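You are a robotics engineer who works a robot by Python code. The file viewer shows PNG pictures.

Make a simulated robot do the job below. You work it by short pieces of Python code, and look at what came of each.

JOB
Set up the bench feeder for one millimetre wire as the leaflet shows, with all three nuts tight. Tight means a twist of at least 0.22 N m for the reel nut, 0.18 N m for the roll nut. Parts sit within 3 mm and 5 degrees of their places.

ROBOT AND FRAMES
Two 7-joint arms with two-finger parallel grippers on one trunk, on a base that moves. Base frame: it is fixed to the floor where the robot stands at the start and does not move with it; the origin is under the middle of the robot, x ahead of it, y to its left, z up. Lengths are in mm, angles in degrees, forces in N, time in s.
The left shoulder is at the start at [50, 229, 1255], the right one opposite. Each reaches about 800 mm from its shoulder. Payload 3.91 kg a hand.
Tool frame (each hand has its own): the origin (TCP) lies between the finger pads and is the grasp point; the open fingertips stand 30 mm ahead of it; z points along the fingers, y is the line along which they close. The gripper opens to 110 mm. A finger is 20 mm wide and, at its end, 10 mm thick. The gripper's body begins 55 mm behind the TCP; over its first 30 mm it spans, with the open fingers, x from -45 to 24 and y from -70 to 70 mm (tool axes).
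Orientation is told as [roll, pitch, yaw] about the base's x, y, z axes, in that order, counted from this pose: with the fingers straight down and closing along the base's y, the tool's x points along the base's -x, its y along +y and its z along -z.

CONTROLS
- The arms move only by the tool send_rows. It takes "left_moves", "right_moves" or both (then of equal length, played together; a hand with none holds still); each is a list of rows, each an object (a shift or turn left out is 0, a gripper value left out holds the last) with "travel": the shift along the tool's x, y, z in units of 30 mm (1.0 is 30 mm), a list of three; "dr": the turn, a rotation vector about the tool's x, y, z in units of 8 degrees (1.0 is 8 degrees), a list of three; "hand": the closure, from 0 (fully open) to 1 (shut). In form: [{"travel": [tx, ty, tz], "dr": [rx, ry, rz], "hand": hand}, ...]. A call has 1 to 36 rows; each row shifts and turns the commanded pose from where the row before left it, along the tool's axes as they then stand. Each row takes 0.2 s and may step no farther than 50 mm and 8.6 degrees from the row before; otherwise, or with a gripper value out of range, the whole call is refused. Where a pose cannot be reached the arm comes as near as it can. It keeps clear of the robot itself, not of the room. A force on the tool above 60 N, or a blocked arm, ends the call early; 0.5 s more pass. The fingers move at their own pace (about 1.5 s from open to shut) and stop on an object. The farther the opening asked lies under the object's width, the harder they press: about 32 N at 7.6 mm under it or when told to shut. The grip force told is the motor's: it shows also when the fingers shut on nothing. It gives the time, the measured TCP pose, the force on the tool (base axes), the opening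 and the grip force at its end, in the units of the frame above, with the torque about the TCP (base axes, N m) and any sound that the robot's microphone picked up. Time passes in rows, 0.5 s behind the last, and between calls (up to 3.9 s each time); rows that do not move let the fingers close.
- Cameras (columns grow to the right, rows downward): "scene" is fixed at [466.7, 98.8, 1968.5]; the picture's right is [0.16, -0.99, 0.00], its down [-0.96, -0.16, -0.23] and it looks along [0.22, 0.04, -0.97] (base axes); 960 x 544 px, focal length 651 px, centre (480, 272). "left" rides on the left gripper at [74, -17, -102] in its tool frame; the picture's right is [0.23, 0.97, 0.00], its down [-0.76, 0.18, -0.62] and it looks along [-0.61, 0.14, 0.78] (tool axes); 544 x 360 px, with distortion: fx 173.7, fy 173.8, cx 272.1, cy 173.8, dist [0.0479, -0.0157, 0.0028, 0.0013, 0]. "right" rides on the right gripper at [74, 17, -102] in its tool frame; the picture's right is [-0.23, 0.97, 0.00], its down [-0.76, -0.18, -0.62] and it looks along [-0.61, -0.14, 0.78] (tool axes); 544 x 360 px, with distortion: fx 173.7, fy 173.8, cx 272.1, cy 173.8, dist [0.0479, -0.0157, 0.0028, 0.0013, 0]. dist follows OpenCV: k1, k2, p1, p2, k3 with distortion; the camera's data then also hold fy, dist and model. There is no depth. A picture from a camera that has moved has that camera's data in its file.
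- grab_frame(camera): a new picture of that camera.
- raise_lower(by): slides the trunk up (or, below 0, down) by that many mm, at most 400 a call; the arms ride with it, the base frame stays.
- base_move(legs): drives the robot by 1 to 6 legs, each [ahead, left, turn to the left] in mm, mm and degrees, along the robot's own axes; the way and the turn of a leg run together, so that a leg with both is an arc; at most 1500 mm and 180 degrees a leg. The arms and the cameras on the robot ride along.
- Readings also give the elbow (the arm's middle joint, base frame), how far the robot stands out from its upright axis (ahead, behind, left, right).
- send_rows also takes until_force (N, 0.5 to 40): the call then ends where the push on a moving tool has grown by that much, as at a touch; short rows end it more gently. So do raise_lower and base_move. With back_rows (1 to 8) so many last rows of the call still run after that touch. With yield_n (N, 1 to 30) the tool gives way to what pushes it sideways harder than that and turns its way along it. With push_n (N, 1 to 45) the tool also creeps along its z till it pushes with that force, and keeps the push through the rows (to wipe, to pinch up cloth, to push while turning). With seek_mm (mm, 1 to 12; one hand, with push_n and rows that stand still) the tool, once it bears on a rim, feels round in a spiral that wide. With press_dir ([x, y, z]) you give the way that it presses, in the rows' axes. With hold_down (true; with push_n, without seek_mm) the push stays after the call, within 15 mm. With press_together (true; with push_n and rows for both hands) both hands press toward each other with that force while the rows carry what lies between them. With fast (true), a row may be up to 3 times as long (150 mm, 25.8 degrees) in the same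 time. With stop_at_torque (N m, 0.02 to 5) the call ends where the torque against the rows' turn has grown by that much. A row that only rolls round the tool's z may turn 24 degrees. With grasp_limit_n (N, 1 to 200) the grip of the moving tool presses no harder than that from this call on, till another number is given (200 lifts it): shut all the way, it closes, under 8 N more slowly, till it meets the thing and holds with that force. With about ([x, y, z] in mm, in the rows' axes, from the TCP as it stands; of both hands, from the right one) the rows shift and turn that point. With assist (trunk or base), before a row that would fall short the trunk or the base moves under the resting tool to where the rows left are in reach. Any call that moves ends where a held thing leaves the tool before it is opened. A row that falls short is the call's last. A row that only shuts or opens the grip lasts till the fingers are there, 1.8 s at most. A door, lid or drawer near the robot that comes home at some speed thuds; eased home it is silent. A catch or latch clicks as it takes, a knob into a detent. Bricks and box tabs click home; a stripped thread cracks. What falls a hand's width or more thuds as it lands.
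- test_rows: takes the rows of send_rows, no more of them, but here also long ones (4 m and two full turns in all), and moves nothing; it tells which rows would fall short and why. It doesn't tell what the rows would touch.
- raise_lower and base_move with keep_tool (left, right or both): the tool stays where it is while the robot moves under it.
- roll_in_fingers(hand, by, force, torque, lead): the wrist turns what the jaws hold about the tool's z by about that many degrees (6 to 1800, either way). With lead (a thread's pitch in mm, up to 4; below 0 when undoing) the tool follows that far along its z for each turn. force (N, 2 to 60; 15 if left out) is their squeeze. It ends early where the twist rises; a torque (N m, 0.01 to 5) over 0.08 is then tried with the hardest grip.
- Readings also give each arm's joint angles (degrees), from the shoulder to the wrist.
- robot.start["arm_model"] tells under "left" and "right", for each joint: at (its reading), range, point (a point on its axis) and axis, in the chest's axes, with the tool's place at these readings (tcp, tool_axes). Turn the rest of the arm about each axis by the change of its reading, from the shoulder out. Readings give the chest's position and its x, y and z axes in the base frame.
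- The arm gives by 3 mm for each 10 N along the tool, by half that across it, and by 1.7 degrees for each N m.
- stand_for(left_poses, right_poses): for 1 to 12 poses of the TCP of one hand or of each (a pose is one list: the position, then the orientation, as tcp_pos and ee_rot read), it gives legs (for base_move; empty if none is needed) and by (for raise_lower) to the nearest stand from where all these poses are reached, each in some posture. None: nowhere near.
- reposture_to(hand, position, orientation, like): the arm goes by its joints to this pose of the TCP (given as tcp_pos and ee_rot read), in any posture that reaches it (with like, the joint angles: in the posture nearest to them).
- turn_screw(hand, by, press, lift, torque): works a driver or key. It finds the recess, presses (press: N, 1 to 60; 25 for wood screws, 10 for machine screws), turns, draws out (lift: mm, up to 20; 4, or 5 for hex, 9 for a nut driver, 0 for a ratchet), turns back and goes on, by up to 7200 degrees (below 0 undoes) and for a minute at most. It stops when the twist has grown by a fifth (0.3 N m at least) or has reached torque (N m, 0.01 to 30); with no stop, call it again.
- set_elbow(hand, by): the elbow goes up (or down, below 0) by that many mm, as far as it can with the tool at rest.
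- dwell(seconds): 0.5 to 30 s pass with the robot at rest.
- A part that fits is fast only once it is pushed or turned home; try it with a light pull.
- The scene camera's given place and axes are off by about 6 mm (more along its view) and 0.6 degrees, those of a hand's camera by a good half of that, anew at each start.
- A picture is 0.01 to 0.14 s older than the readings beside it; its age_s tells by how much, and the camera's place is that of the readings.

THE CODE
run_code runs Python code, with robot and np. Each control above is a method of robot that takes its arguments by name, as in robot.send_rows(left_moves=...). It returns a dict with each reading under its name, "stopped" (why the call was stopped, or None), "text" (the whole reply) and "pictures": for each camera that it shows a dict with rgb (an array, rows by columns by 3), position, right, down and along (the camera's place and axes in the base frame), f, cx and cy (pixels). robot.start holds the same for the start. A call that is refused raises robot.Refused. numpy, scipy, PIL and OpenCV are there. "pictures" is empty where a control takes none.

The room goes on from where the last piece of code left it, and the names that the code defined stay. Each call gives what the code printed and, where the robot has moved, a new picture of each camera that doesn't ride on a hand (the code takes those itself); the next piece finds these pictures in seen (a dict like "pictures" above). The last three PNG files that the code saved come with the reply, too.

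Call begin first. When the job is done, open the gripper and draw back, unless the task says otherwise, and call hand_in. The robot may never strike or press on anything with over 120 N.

Request:
begin()

```text
The code runs in /workdir/runs/start0.
clock: 0.0
left_tcp_pos: [309.6, 168.3, 1170.7]
left_ee_rot: [0.0, 0.0, 0.1]
left_wrist_force: [-1.2, -0.6, -0.1]
left_wrist_torque: [0.04, 0.02, 0.0]
left_finger_gap: 109.8
left_gripper_force: 0.1
left_joint angles: [110.1, 51.8, -87.8, 131.6, 111.3, -95.0, 81.1]
left_elbow: [247.5, 460.5, 1327.6]
right_tcp_pos: [393.5, -135.9, 1243.0]
right_ee_rot: [0.0, 0.1, 0.1]
right_wrist_force: [-0.1, 0.2, 0.4]
right_wrist_torque: [-0.02, -0.02, 0.02]
right_finger_gap: 110.1
right_gripper_force: 0.1
right_joint angles: [104.2, 36.9, -73.5, 106.2, -71.1, 110.2, -105.6]
right_elbow: [296.8, -399.2, 1327.3]
trunk travel left (down, up): [-475.0, 28.0]
robot x, y, heading: [2.4, 0.0, 0.0]
stands out: [439.0, 295.0, 520.0, 465.0]
chest position: [-0.5, -0.6, 1255.7]
chest axes: [[1.0, 0.0, 0.0], [0.0, 1.0, 0.0], [0.0, 0.0, 1.0]]
at 0 s; pictures: scene
```

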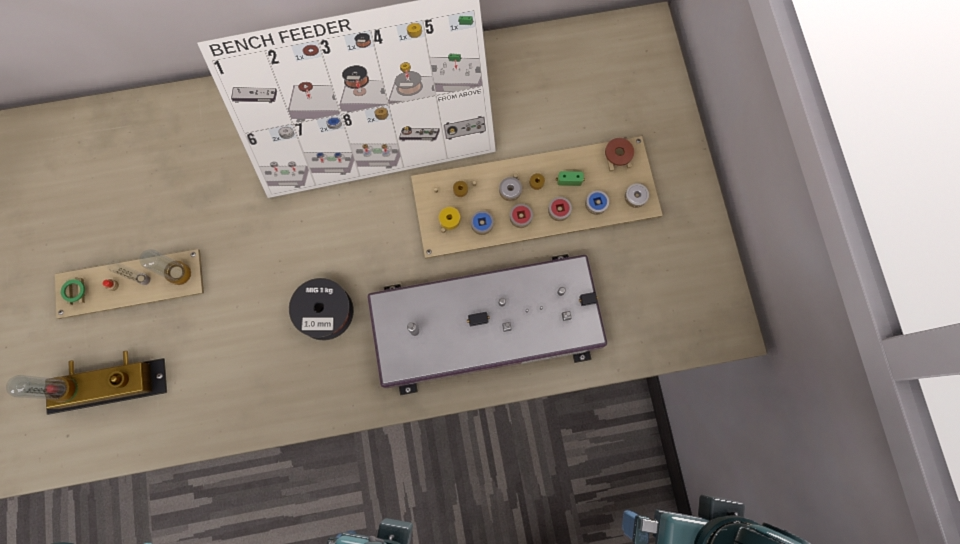

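```python
from PIL import Image
import cv2
print(robot.start.keys())
print(robot.start['arm_model'])
p=robot.start['pictures']['scene']
print({k:v for k,v in p.items() if k!='rgb'})
im=Image.fromarray(p['rgb'])
im.crop((190,0,510,210)).resize((1600,1050),Image.LANCZOS).save('leaf.png')
im.crop((280,120,680,410)).resize((1600,1160),Image.LANCZOS).save('work.png')
```

```text
dict_keys(['stopped', 'text', 'clock', 'left_tcp_pos', 'left_ee_rot', 'left_wrist_force', 'left_wrist_torque', 'left_finger_gap', 'left_gripper_force', 'left_joint angles', 'left_elbow', 'right_tcp_pos', 'right_ee_rot', 'right_wrist_force', 'right_wrist_torque', 'right_finger_gap', 'right_gripper_force', 'right_joint angles', 'right_elbow', 'trunk travel left (down, up)', 'robot x, y, heading', 'stands out', 'chest position', 'chest axes', 'pictures', 'arm_model'])
{'left': {'at': [110.08, 51.77, -87.83, 131.58, 111.27, -94.96, 81.05], 'range': [[-66.0, 170.0], [-23.0, 147.0], [-147.0, 147.0], [2.0, 144.0], [-164.0, 164.0], [-115.0, 115.0], [-172.0, 172.0]], 'point': [[50.0, 164.6, 0.0], [50.0, 229.0, 0.0], [104.1, 302.1, 19.8], [244.7, 460.1, 72.0], [278.0, 369.2, 87.5], [309.8, 168.5, 105.3], [309.8, 168.5, 50.3]], 'axis': [[0.0, -1.0, 0.0], [-0.3433, 0.0, 0.9392], [-0.5812, -0.7855, -0.2124], [0.3709, -0.0234, -0.9284], [-0.156, 0.9839, -0.0871], [-0.9877, -0.1566, 0.0], [-0.0001, 0.0006, 1.0]], 'slides': [False, False, False, False, False, False, False], 'tcp': [309.8, 168.4, -84.7], 'tool_axes': [[-1.0, -0.0011, -0.0001], [-0.0011, 1.0, -0.0006], [0.0001, -0.0006, -1.0]]}, 'right': {'at': [104.17, 36.9, -73.51, 106.18, -71.09, 110.19, -105.65], 'range': [[-66.0, 170.0], [-23.0, 147.0], [-147.0, 147.0], [2.0, 144.0], [-164.0, 164.0], [-115.0, 115.0], [-172.0, 172.0]], 'point': [[50.0, -164.6, 0.0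], [50.0, -229.0, 0.0], [122.1, -284.8, 18.2], [300.1, -399.8, 69.0], [342.1, -320.3, 108.2], [393.7, -135.9, 178.6], [393.7, -135.9, 123.6]], 'axis': [[0.0, -1.0, 0.0], [0.2448, 0.0, -0.9696], [0.7754, -0.6004, 0.1958], [-0.4, -0.227, 0.8879], [0.2533, 0.9037, 0.3452], [-0.9629, 0.2698, 0.0001], [-0.0001, 0.0, -1.0]], 'slides': [False, False, False, False, False, False, False], 'tcp': [393.7, -135.9, -11.4], 'tool_axes': [[-1.0, 0.0001, 0.0001], [0.0001, 1.0, 0.0], [-0.0001, 0.0, -1.0]]}}
{'position': array([ 466.7,   98.8, 1968.5]), 'right': array([ 0.1643, -0.9864,  0.    ]), 'down': array([-0.9606, -0.16  , -0.2273]), 'along': array([ 0.2242,  0.0373, -0.9738]), 'f': 650.8, 'cx': 480.0, 'cy': 272.0, 'age_s': 0.041}
at 0 s; pictures: leaf.png, work.png
```

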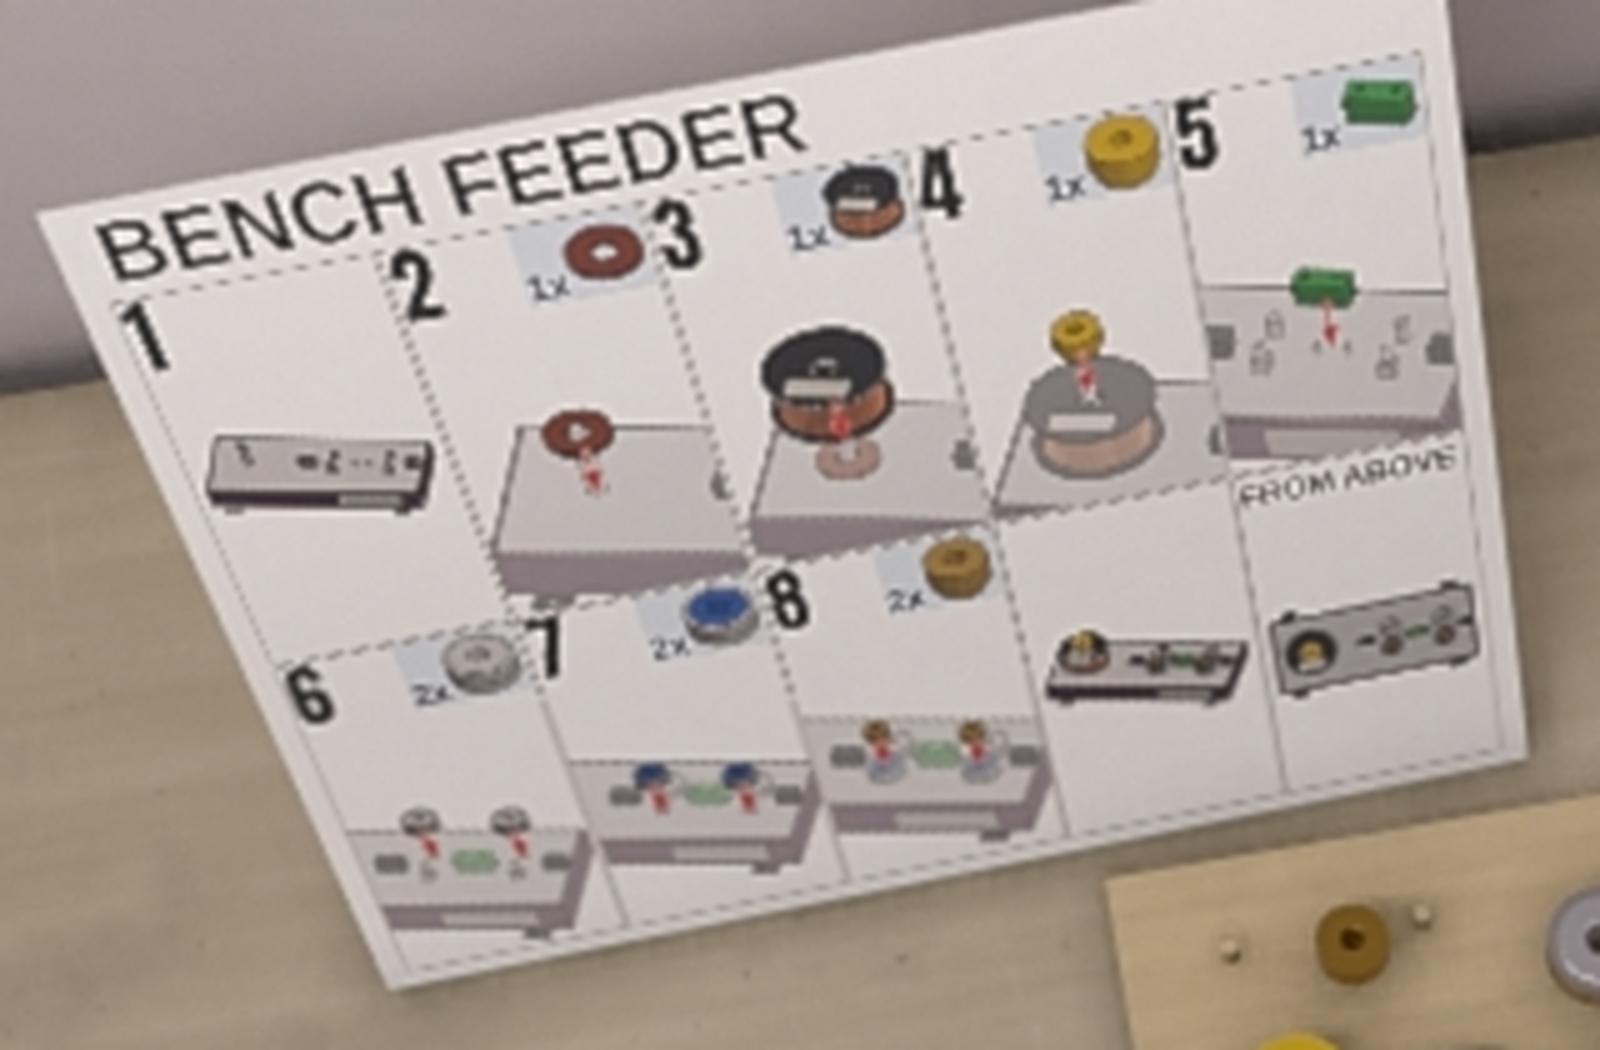

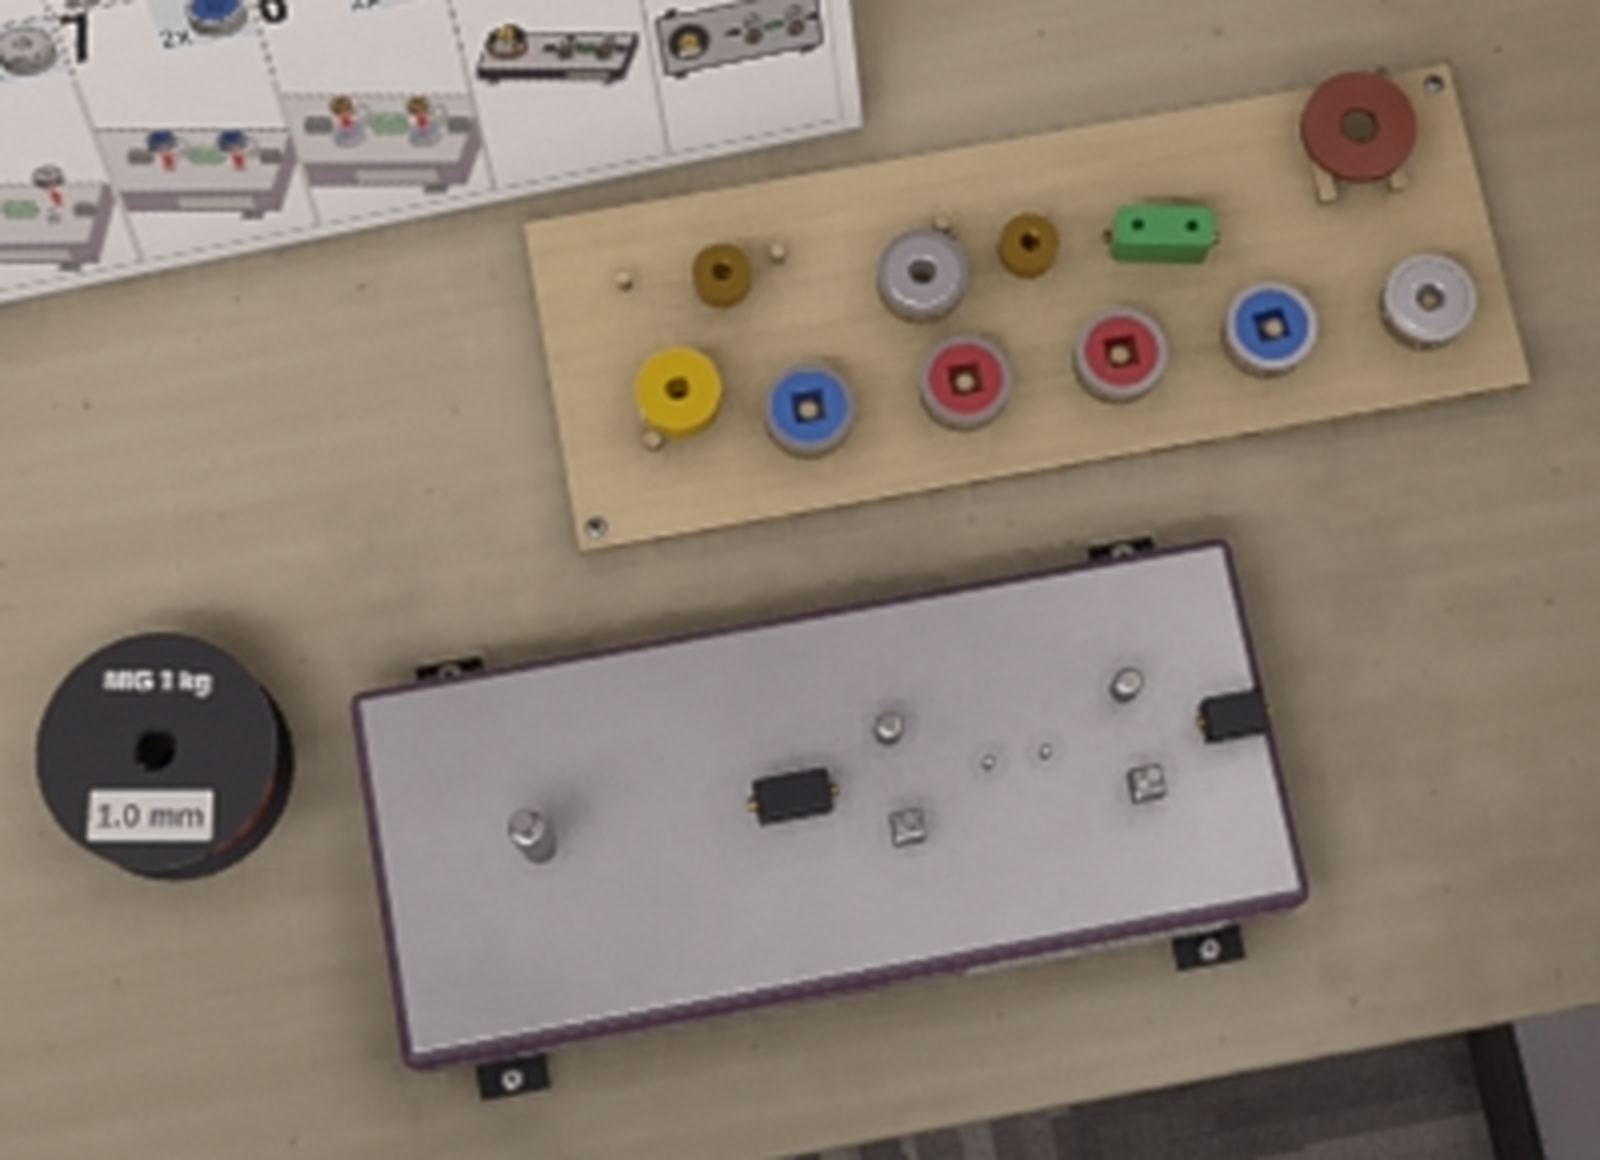

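```python
from scipy.spatial.transform import Rotation as Rot
import json
R0=np.diag([-1.,1,-1])
def Rof(rpy): return Rot.from_euler('xyz',rpy,degrees=True).as_matrix()@R0
def rpyof(R): return Rot.from_matrix(R@R0.T).as_euler('xyz',degrees=True)
S={'last':robot.start}
def upd(r):
    if 'left_tcp_pos' in r: S['last']=r
    return r
def pose(h):
    r=S['last']; return np.array(r[h+'_tcp_pos'],float),Rof(r[h+'_ee_rot'])
def grab(c,name=None,scale=2):
    r=robot.grab_frame(camera=c); p=r['pictures'][c]
    if name:
        im=Image.fromarray(p['rgb']); im.resize((int(im.width*scale),int(im.height*scale)),Image.LANCZOS).save(name)
    return p
r=robot.grab_frame(camera='left'); print(r.keys()); print(r['text'])
pl=grab('left','l.png'); pr=grab('right','r.png')
print({k:v for k,v in pl.items() if k!='rgb'})
```

```text
dict_keys(['stopped', 'text', 'taken', 'pictures'])
taken
{'position': array([ 235.8,  151.6, 1271.7]), 'right': array([-2.288e-01,  9.735e-01, -4.000e-04]), 'down': array([0.7618, 0.1792, 0.6226]), 'along': array([ 0.6062,  0.1421, -0.7825]), 'f': 173.7, 'cx': 272.1, 'cy': 173.8, 'fy': 173.8, 'dist': array([ 0.0479, -0.0157,  0.0028,  0.0013,  0.    ]), 'model': 'radial', 'age_s': 0.037}
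at 0 s; pictures: l.png, r.png
```

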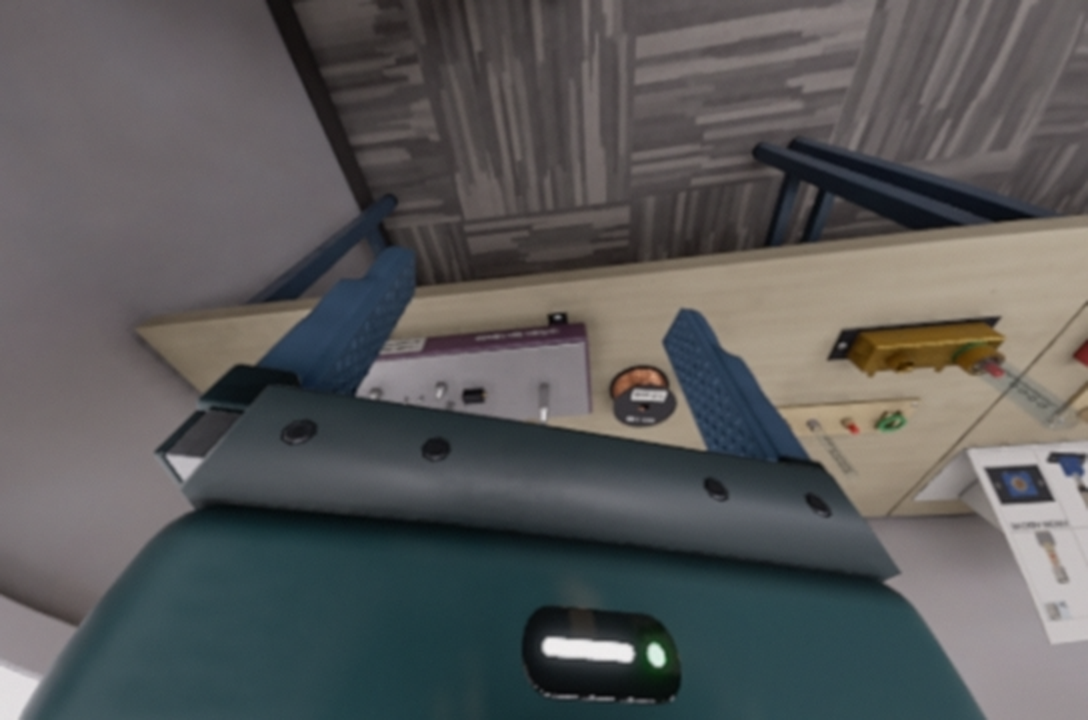

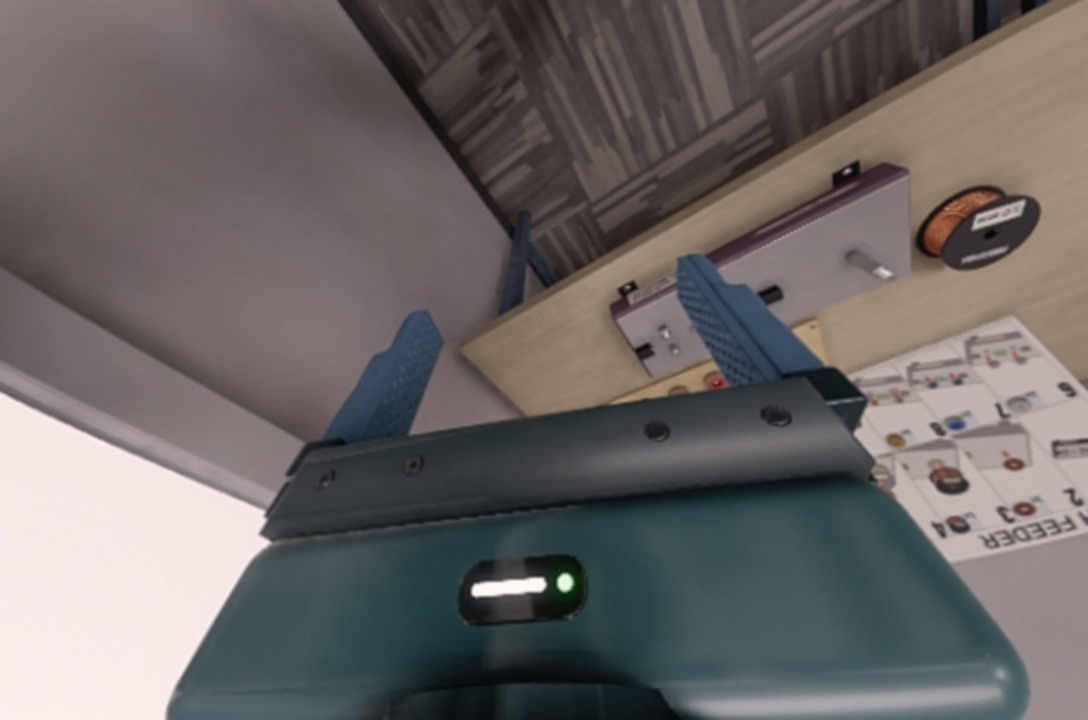

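```python
def ray(p,u,v):
    if 'dist' in p:
        K=np.array([[p['f'],0,p['cx']],[0,p['fy'],p['cy']],[0,0,1.]])
        x,y=cv2.undistortPointsIter(np.array([[[u,v]]],float),K,np.array(p['dist'],float),None,None,(cv2.TERM_CRITERIA_COUNT|cv2.TERM_CRITERIA_EPS,50,1e-9)).ravel()
    else: x,y=(u-p['cx'])/p['f'],(v-p['cy'])/p['f']
    d=x*np.array(p['right'])+y*np.array(p['down'])+np.array(p['along'])
    return np.array(p['position'],float),d/np.linalg.norm(d)
def proj(p,X):
    X=np.atleast_2d(np.array(X,float))-p['position']
    M=np.linalg.inv(np.array([p['right'],p['down'],p['along']]).T)
    c=X@M.T
    x=c[:,0]/c[:,2]; y=c[:,1]/c[:,2]
    if 'dist' in p:
        k1,k2,p1,p2,k3=p['dist']; r2=x*x+y*y; f=1+k1*r2+k2*r2**2+k3*r2**3
        x,y=x*f+2*p1*x*y+p2*(r2+2*x*x), y*f+p1*(r2+2*y*y)+2*p2*x*y
        return np.c_[x*p['f']+p['cx'],y*p['fy']+p['cy']]
    return np.c_[x*p['f']+p['cx'],y*p['f']+p['cy']]
def onz(p,u,v,z):
    o,d=ray(p,u,v); return o+d*(z-o[2])/d[2]
def tri(obs):
    A=np.zeros((3,3)); b=np.zeros(3); rs=[ray(*o) for o in obs]
    for o,d in rs:
        M=np.eye(3)-np.outer(d,d); A+=M; b+=M@o
    X=np.linalg.solve(A,b)
    return X,[round(float(np.linalg.norm(np.cross(X-o,d))),1) for o,d in rs]
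np.set_printoptions(precision=2,suppress=True,linewidth=150)
ps=robot.start['pictures']['scene']
print('reel hole',tri([(ps,318.5,307.5),(pl,322,203.5),(pr,495.5,117.5)]))
print('table corner',tri([(ps,766,353),(pl,68,164),(pr,230,174)]))
print('foot screw',tri([(ps,408,389.7),(pl,279,159),(pr,424,86)]))
print('spindle top',tri([(ps,411.5,327),(pr,444,137.5)]))
print('deck corner',tri([(ps,383,383.5),(pl,293,172),(pr,453,90)]))
```

```text
reel hole (array([612.36, 398.58, 893.74]), [3.3, 5.0, 6.0])
table corner (array([ 667.84, -362.44,  845.7 ]), [5.6, 3.4, 5.3])
foot screw (array([505.66, 230.58, 852.5 ]), [4.3, 4.9, 6.2])
spindle top (array([595.52, 225.84, 967.38]), [2.6, 2.6])
deck corner (array([509.78, 267.37, 897.51]), [6.5, 7.0, 9.8])
at 0 s; pictures: none, as the robot has not moved
```

```python
def sc(x,y): return 280+x/4-0.375,120+y/4-0.375
zt=848
for n,u,v,z in [('edgeL',0,497,zt),('corner',766,353,zt),('backcorner',668,2,zt),('leafBL',269,198,zt),('leafBR',495,152,zt)]:
    print(n,onz(ps,u,v,z))
for n,x,y,z in [('deckFL',408,1060,895),('deckFR',1305,895,895),('deckBL',355,697,895),('deckBR',1226,542,895),('spindle',538,848,895),('idl1',888,730,900),('idl2',1126,685,900),('sq1',907,828,905),('sq2',1146,783,905),('pin1',988,763,897),('pin2',1046,752,897),
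  ('yellow',678,389,880),('blue1',808,405,875),('red1',965,380,875),('red2',1121,352,875),('blue2',1270,325,875),('grey2',1430,297,875),('grey1',922,271,875),('brass1',722,272,875),('brass2',1029,242,875),('green',1164,225,875),('washer',1359,126,875),('reel',155,750,895)]:
    print(n,onz(ps,*sc(x,y),z))
```

```text
edgeL [222.79 854.23 848.  ]
corner [ 664.44 -366.46  848.  ]
backcorner [1320.54 -132.14  848.  ]
leafBL [797.85 542.41 848.  ]
leafBR [953.8  151.79 848.  ]
deckFL [501.8  266.97 895.  ]
deckFR [628.6  -85.04 895.  ]
deckBL [645.79 318.77 895.  ]
deckBR [772.7  -33.63 895.  ]
spindle [595.74 231.   895.  ]
idl1 [667.73  95.67 900.  ]
idl2 [703.01   0.39 900.  ]
sq1 [627.62  81.55 905.  ]
sq2 [662.33 -12.93 905.  ]
pin1 [661.34  52.34 897.  ]
pin2 [669.92  29.15 897.  ]
yellow [806.26 210.15 880.  ]
blue1 [809.95 153.03 875.  ]
red1 [832.67  86.71 875.  ]
red2 [856.81  20.71 875.  ]
blue2 [880.1  -42.63 875.  ]
grey2 [ 904.77 -111.05  875.  ]
grey1 [879.8  113.21 875.  ]
brass1 [864.72 200.89 875.  ]
brass2 [901.18  68.24 875.  ]
green [919.07   9.92 875.  ]
washer [980.6 -70.5 875. ]
reel [609.92 396.7  895.  ]
at 0 s; pictures: none, as the robot has not moved
```

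```python
TH=19.8
U=np.array([np.cos(np.radians(TH)),np.sin(np.radians(TH)),0]); V=np.array([-U[1],U[0],0]); Z=np.array([0,0,1.])
def uv(X): return np.array([X@U,X@V,X[2]])
def W(u,v,z): return u*U+v*V+z*Z
for u,v in [(646,380),(676,508)]: print('skirt floor',uv(onz(ps,u,v,0)))
for u,v in [(659,378),(689,508)]: print('skirt top',uv(onz(ps,u,v,80)))
for u,v in [(766,353),(668,2),(0,497)]: print('table',uv(onz(ps,u,v,848)))
for n,x,y,z in [('deckFL',408,1060,895),('deckFR',1305,895,895),('deckBL',355,697,895),('deckBR',1226,542,895),('spindle',538,848,895),('idl1',888,730,900),('idl2',1126,685,900),('sq1',907,828,905),('sq2',1146,783,905),('pin1',988,763,897),('pin2',1046,752,897),
  ('yellow',678,389,880),('blue1',808,405,875),('red1',965,380,875),('red2',1121,352,875),('blue2',1270,325,875),('grey2',1430,297,875),('grey1',922,271,875),('brass1',722,272,875),('brass2',1029,242,875),('green',1164,225,875),('washer',1359,126,875),('reel',155,750,895)]:
    print(n,uv(onz(ps,*sc(x,y),z)))
r=robot.stand_for(right_poses=[[980,-70,870,0,0,TH],[905,-111,870,0,0,TH],[596,231,900,0,0,TH],[628,81,900,0,0,TH],[865,200,870,0,0,TH],[596,231,1020,0,0,TH]],left_poses=[[610,397,880,0,0,TH],[596,231,1020,0,0,TH]])
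print(r)
```

```text
skirt floor [ 509.17 -576.48    0.  ]
skirt floor [ 141.03 -575.25    0.  ]
skirt top [ 506.51 -593.75   80.  ]
skirt top [ 148.09 -589.66   80.  ]
table [ 501.02 -569.87  848.  ]
table [1197.71 -571.64  848.  ]
table [498.97 728.26 848.  ]
deckFL [562.57  81.21 895.  ]
deckFR [ 562.64 -292.94  895.  ]
deckBL [715.59  81.17 895.  ]
deckBR [ 715.63 -293.38  895.  ]
spindle [638.77  15.54 895.  ]
idl1 [ 660.66 -136.17  900.  ]
idl2 [ 661.58 -237.77  900.  ]
sq1 [ 618.14 -135.87  905.  ]
sq2 [ 618.8  -236.53  905.  ]
pin1 [ 639.97 -174.77  897.  ]
pin2 [ 640.19 -199.5   897.  ]
yellow [829.78 -75.38 880.  ]
blue1 [ 813.9  -130.38  875.  ]
red1 [ 812.82 -200.48  875.  ]
red2 [ 813.17 -270.75  875.  ]
blue2 [ 813.62 -338.23  875.  ]
grey2 [ 813.66 -410.96  875.  ]
grey1 [ 866.14 -191.5   875.  ]
brass1 [ 881.65 -103.89  875.  ]
brass2 [ 871.02 -241.06  875.  ]
green [ 868.09 -301.99  875.  ]
washer [ 898.74 -398.49  875.  ]
reel [708.23 166.64 895.  ]
{'stopped': None, 'text': 'legs: [[300.0, 75.0, 0.0], [0.0, 0.0, 30.0]]\nby: -200.0', 'legs': [[300.0, 75.0, 0.0], [0.0, 0.0, 30.0]], 'by': -200.0, 'pictures': {}}
at 0 s; pictures: scene
```

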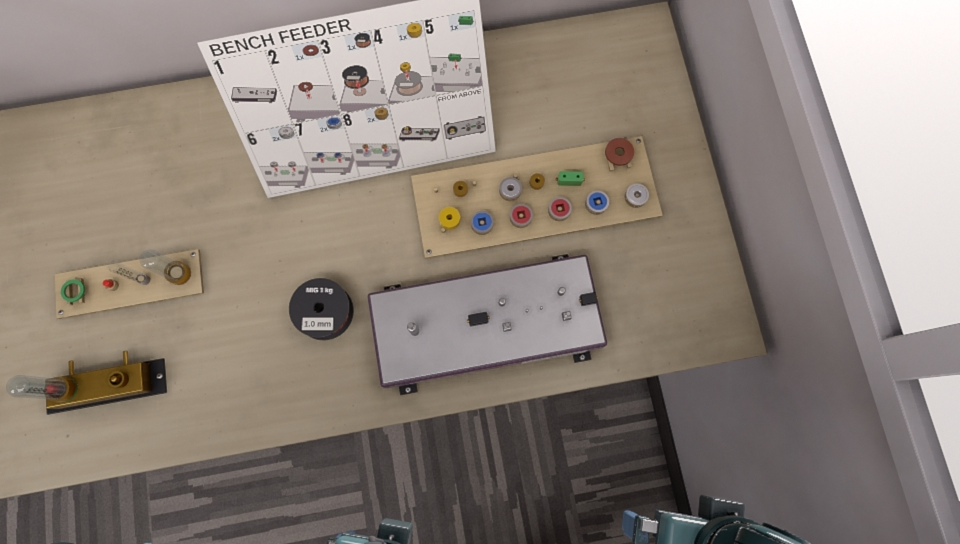

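```python
r=upd(robot.base_move(legs=[[0,0,TH],[200,30,0]]))
print(r['text'])
```

```text
clock: 3.0
left_tcp_pos: [416.6, 358.2, 1170.2]
left_ee_rot: [0.0, 0.0, 19.8]
left_wrist_force: [0.2, -0.3, 0.6]
left_wrist_torque: [-0.01, 0.01, 0.03]
left_finger_gap: 109.8
left_gripper_force: 0.1
left_joint angles: [110.1, 51.8, -87.8, 131.6, 111.3, -95.0, 81.1]
left_elbow: [257.8, 612.4, 1326.3]
right_tcp_pos: [597.9, 101.9, 1242.6]
right_ee_rot: [0.0, 0.0, 19.6]
right_wrist_force: [0.0, 0.3, 0.0]
right_wrist_torque: [-0.03, -0.01, 0.02]
right_finger_gap: 110.1
right_gripper_force: 0.1
right_joint angles: [104.2, 36.9, -73.5, 106.2, -71.1, 110.2, -105.6]
right_elbow: [599.7, -180.6, 1324.1]
trunk travel left (down, up): [-475.0, 28.0]
robot x, y, heading: [178.2, 98.0, 19.7]
stands out: [439.0, 295.0, 520.0, 465.0]
chest position: [181.9, 95.0, 1254.1]
chest axes: [[0.9421, 0.3354, -0.0004], [-0.3354, 0.9421, -0.0002], [0.0003, 0.0003, 1.0]]
at 3 s; pictures: scene
```

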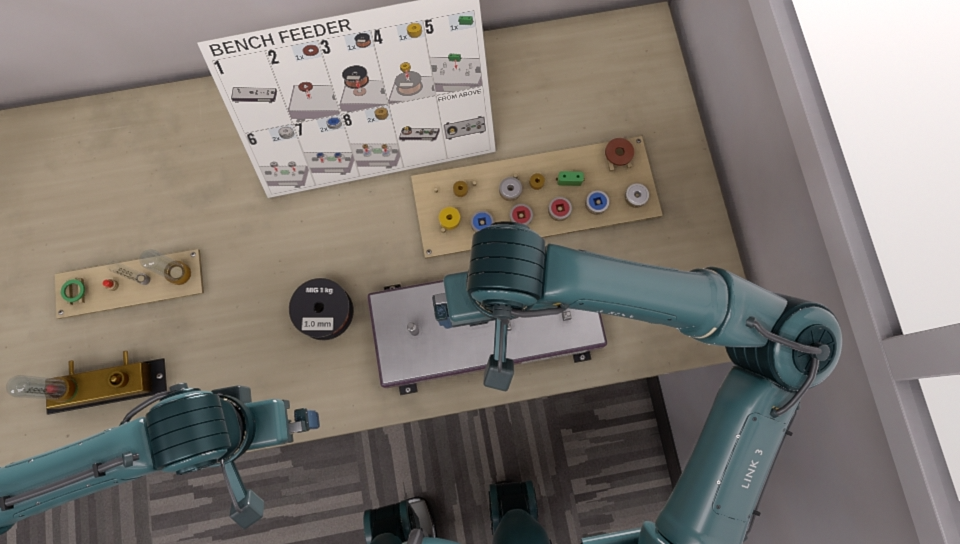

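```python
def mkrows(p0,Ra,p1,Rb,step=30,astep=7,hand=None,n=None):
    d=np.array(p1,float)-p0; rv=Rot.from_matrix(Ra.T@Rb).as_rotvec(degrees=True)
    if n is None: n=max(1,int(np.ceil(np.linalg.norm(d)/step-1e-6)),int(np.ceil(np.linalg.norm(rv)/astep-1e-6)))
    rows=[]; R=Ra.copy(); dR=Rot.from_rotvec(rv/n,degrees=True).as_matrix()
    for i in range(n):
        row={'travel':[float(x) for x in R.T@d/n/30],'dr':[float(x) for x in rv/n/8]}
        if hand is not None: row['hand']=float(hand)
        rows.append(row); R=R@dR
    return rows
def send(h,rows,**k):
    return upd(robot.send_rows(**{h+'_moves':rows},**k))
def st(h,r=None):
    r=r or S['last']; p=np.array(r[h+'_tcp_pos']); e=r[h+'_ee_rot']; f=np.array(r[h+'_wrist_force']); t=np.array(r[h+'_wrist_torque'])
    print(h,'uvz',uv(p),'rpy',np.array([e[0],e[1],e[2]-TH]),'F',uv(f),'T',uv(t),'gap',r[h+'_finger_gap'],'gf',r[h+'_gripper_force'],'elb',uv(np.array(r[h+'_elbow'])).round(),'stop',r['stopped'])
    ex=[l for l in r['text'].split('\n') if not l.startswith(('clock','left_','right_','trunk travel','robot x','stands out','chest '))]
    if ex: print('   >>',ex)
def Rt(yaw=0,pitch=0,roll=0):
    # orientation in bench axes: yaw about z; pitch>0 leans fingers ahead
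    return Rot.from_euler('z',TH,degrees=True).as_matrix()@Rot.from_euler('xyz',[roll,-pitch,yaw],degrees=True).as_matrix()@R0
def test(h,P,R):
    p0,Ra=pose(h); rows=mkrows(p0,Ra,W(*P),R)
    if len(rows)>36: rows=mkrows(p0,Ra,W(*P),R,n=36)
    return robot.test_rows(**{h+'_moves':rows})['text']
def go(h,P,R=None,hand=None,step=30,astep=7,fix=False,quiet=False,**k):
    p0,Ra=pose(h)
    if R is None: R=Ra
    rows=mkrows(p0,Ra,W(*P),R,step,astep,hand)
    for i in range(0,len(rows),36):
        r=send(h,rows[i:i+36],**k)
        if r['stopped']: break
    if fix and not r['stopped']:
        for _ in range(2):
            p0,Ra=pose(h)
            e=np.linalg.norm(W(*P)-p0); a=np.degrees(Rot.from_matrix(Ra.T@R).magnitude())
            if (e<0.3 and a<0.2) or e>8: break
            r=send(h,mkrows(p0,Ra,W(*P),R))
    if not quiet: st(h)
    return r
for u,v,z in [(510,483,60),(520,512,600),(520,512,500)]: print(uv(onz(ps,u,v,z)))
st('left'); st('right')
print(test('left',(520,330,1170),Rt(-110)))
print(test('left',(520,330,1170),Rt(110)))
print(test('left',(520,330,1170),Rt(-90)))
```

```text
[ 298.95 -118.89   60.  ]
[ 290.46 -112.79  600.  ]
[ 277.15 -116.27  500.  ]
left uvz [ 513.31  195.91 1170.2 ] rpy [0. 0. 0.] F [ 0.09 -0.35  0.6 ] T [-0.01  0.01  0.03] gap 109.8 gf 0.1 elb [ 450.  489. 1326.] stop None
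right uvz [ 597.07 -106.66 1242.6 ] rpy [ 0.   0.  -0.2] F [0.1  0.28 0.  ] T [-0.03  0.    0.02] gap 110.1 gf 0.1 elb [ 503. -373. 1324.] stop None
every row is in reach
every row is in reach
every row is in reach
at 3 s; pictures: scene
```

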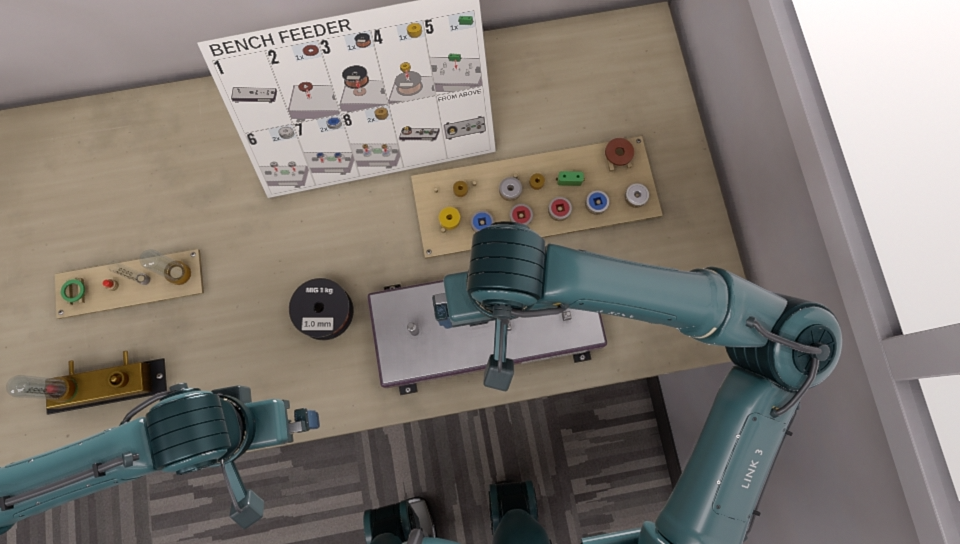

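```python
go('left',(520,300,1170),Rt(-110))
p=grab('left','l.png')
```

```text
left uvz [ 520.56  301.07 1170.3 ] rpy [  -0.4   -0.2 -110.4] F [ 0.02 -0.54 -0.2 ] T [-0.    0.02  0.03] gap 109.8 gf 0.0 elb [ 368.  544. 1280.] stop None
   >> ["left joints allow a turn about the tool's z of: [120.0, -220.0]"]
at 7 s; pictures: scene, l.png
```

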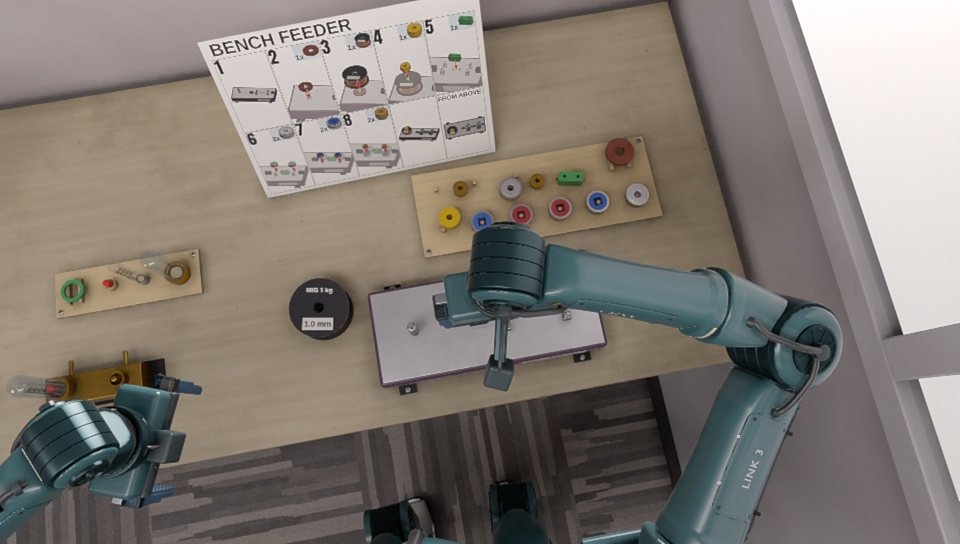

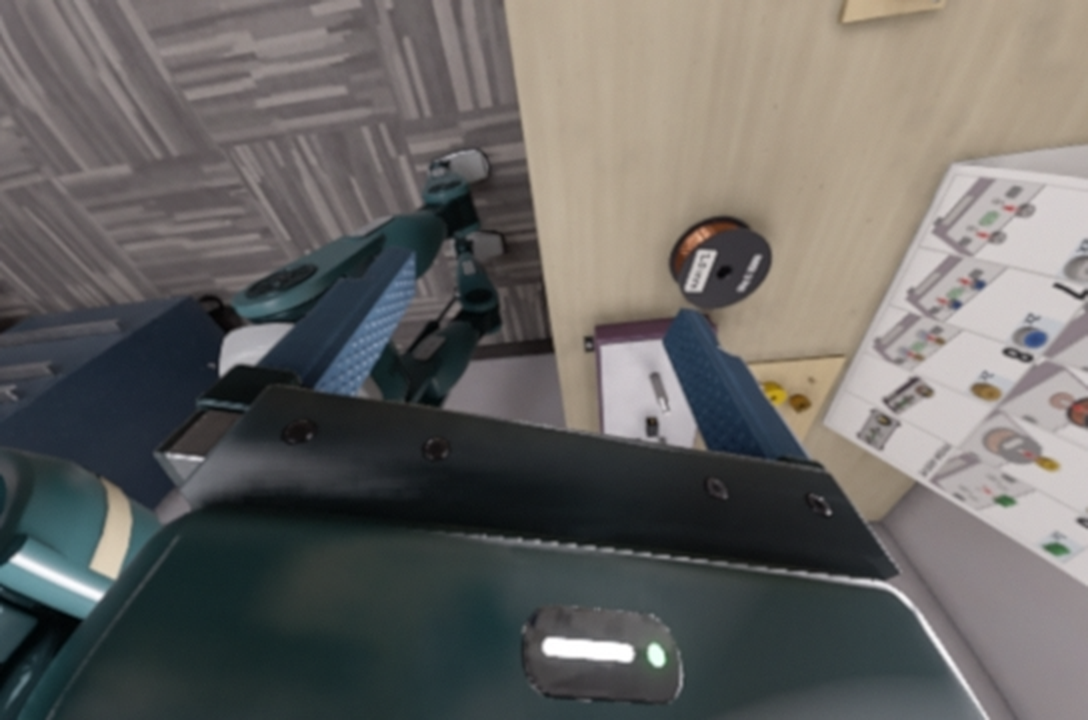

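```python
go('left',(500,260,1200),Rt(0))
r=upd(robot.base_move(legs=[[110,0,0]])); print(r['robot x, y, heading'],r['stopped'])
r=upd(robot.raise_lower(by=-90)); print(r['text'])
```

```text
left uvz [ 501.42  260.02 1198.5 ] rpy [-0.1 -0.5  0.6] F [-0.41  0.04 -0.5 ] T [-0.01  0.04  0.  ] gap 109.8 gf 0.1 elb [ 392.  531. 1312.] stop None
   >> ["left joints allow a turn about the tool's z of: [250.0, -100.0]"]
[284.8, 134.3, 19.2] None
clock: 13.5
left_tcp_pos: [487.5, 451.4, 1109.3]
left_ee_rot: [-0.2, -0.6, 20.2]
left_wrist_force: [1.0, 0.2, 0.4]
left_wrist_torque: [0.0, -0.01, 0.05]
left_finger_gap: 109.8
left_gripper_force: 0.0
left_joint angles: [110.3, 65.3, -81.5, 133.6, 114.8, -102.7, 72.4]
left_elbow: [295.7, 668.4, 1221.0]
right_tcp_pos: [703.3, 136.3, 1155.3]
right_ee_rot: [0.0, 0.0, 19.5]
right_wrist_force: [-0.5, -0.1, -1.3]
right_wrist_torque: [-0.03, -0.01, 0.0]
right_finger_gap: 110.1
right_gripper_force: 0.0
right_joint angles: [103.8, 37.0, -73.6, 106.5, -71.4, 109.9, -105.6]
right_elbow: [702.0, -143.6, 1234.1]
trunk travel left (down, up): [-390.0, 113.0]
robot x, y, heading: [285.1, 134.4, 19.2]
stands out: [439.0, 295.0, 562.0, 466.0]
chest position: [285.5, 132.3, 1170.0]
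chest axes: [[0.9426, 0.3341, 0.0002], [-0.3341, 0.9426, 0.0], [-0.0002, -0.0001, 1.0]]
at 13 s; pictures: scene
```

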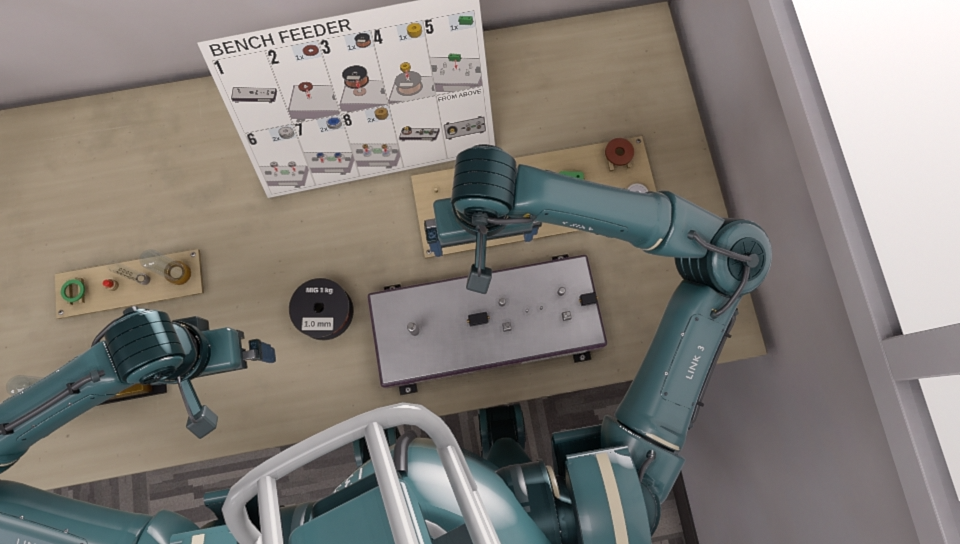

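```python
print(test('right',(600,-250,1050),Rt(0,0)))
go('right',(600,-250,1050),Rt(0,0))
P1=grab('right','r1.png')
print(test('right',(570,-230,965),Rt(0,25)))
```

```text
every row is in reach
right uvz [ 598.73 -249.35 1049.3 ] rpy [ 0.1  0.  -0.1] F [-0.02  0.54 -0.1 ] T [ 0.01  0.02 -0.01] gap 110.1 gf 0.0 elb [ 440. -502. 1186.] stop None
   >> ["right joints allow a turn about the tool's z of: [290.0, -50.0]"]
right hand would fall short: row 1, 2, 3, 4 (row 1: joint 4 at its end (1 is at the shoulder); short by 6.0 mm and 2.0 degrees; the last pose is in reach with the trunk moved by -250.0 mm; with assist the robot looks for a place from which the rows are in reach)
at 15 s; pictures: scene, r1.png
```

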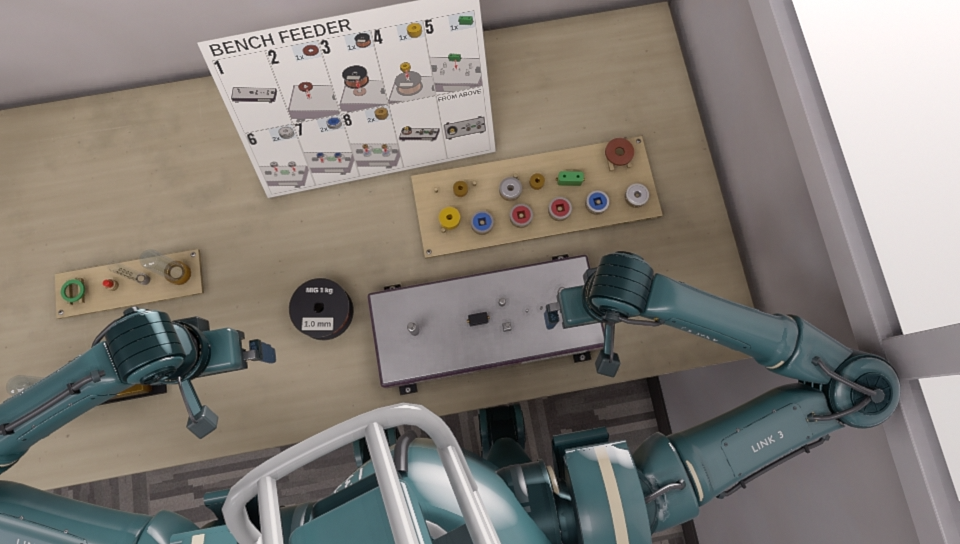

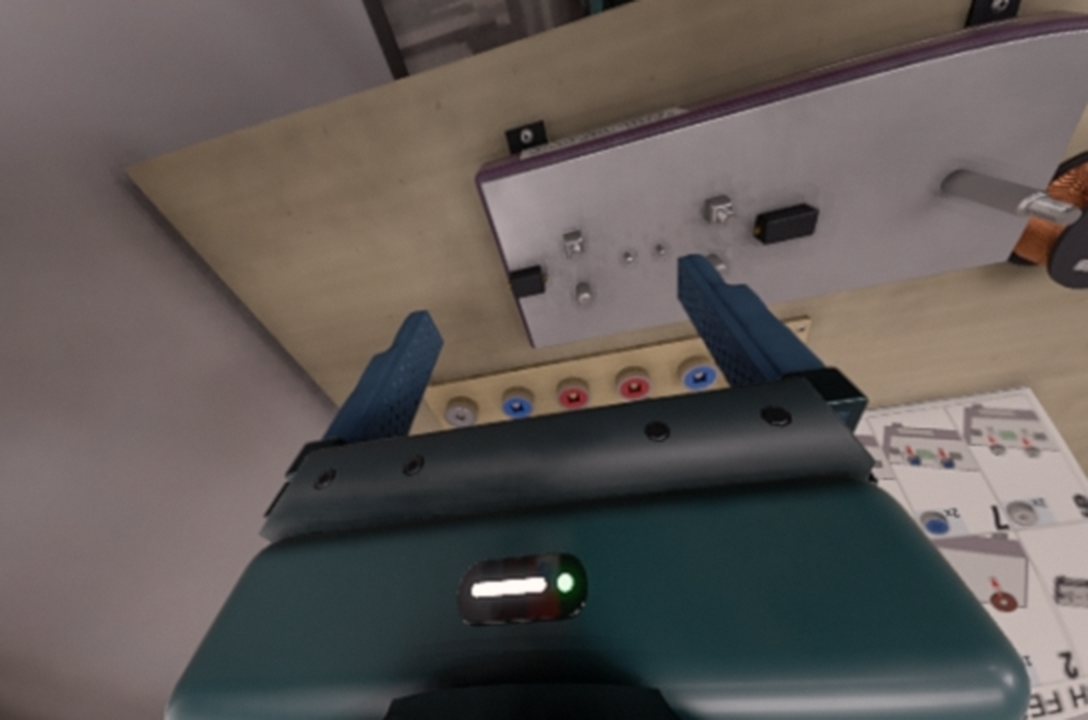

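```python
r=upd(robot.base_move(legs=[[-130,30,0]],keep_tool='right')); print(r['robot x, y, heading'],r['stopped']); st('right')
print(test('right',(570,-230,955),Rt(0,30)))
```

```text
[150.9, 115.5, 19.7] None
right uvz [ 598.63 -248.47 1049.4 ] rpy [ 0.   0.  -0.1] F [0.73 0.27 0.4 ] T [-0.02 -0.   -0.01] gap 110.1 gf 0.1 elb [ 379. -445. 1186.] stop None
every row is in reach
at 19 s; pictures: scene
```

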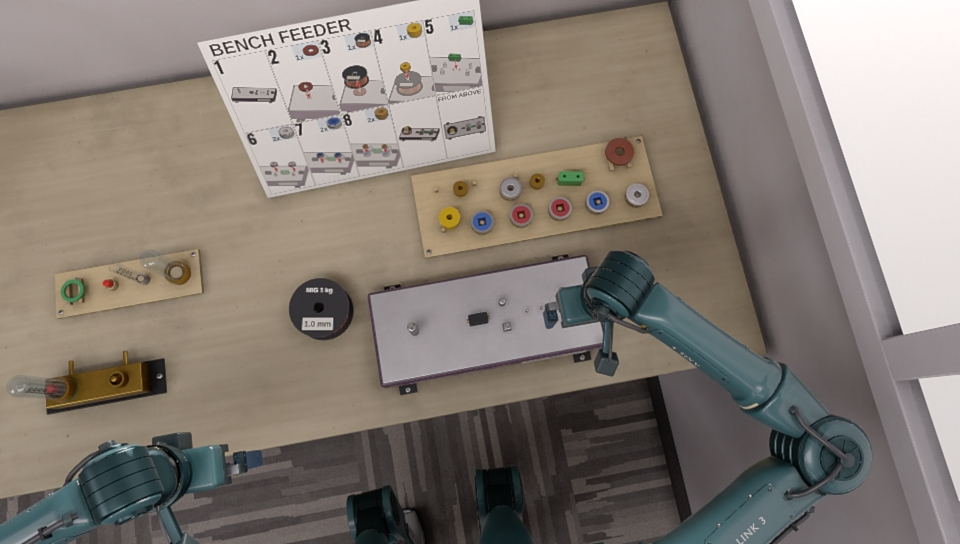

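```python
print(test('right',(585,-225,965),Rt(0,42)))
go('right',(585,-225,965),Rt(0,42),step=20,astep=5)
P2=grab('right')
def show(p,name,box=None,s=3,rot=True):
    im=Image.fromarray(p['rgb'])
    if box: im=im.crop(box)
    im=im.resize((int(im.width*s),int(im.height*s)),Image.BICUBIC)
    if rot: im=im.rotate(180)
    im.save(name)
show(P2,'r1.png',(100,0,480,220),4)
```

```text
every row is in reach
right uvz [ 586.46 -225.28  965.9 ] rpy [  0.  -41.9  -0.4] F [ 0.75 -0.59  0.3 ] T [-0.03  0.   -0.02] gap 110.1 gf 0.2 elb [ 299. -471. 1154.] stop None
   >> ["right joints allow a turn about the tool's z of: [280.0, -70.0]"]
at 21 s; pictures: scene, r1.png
```

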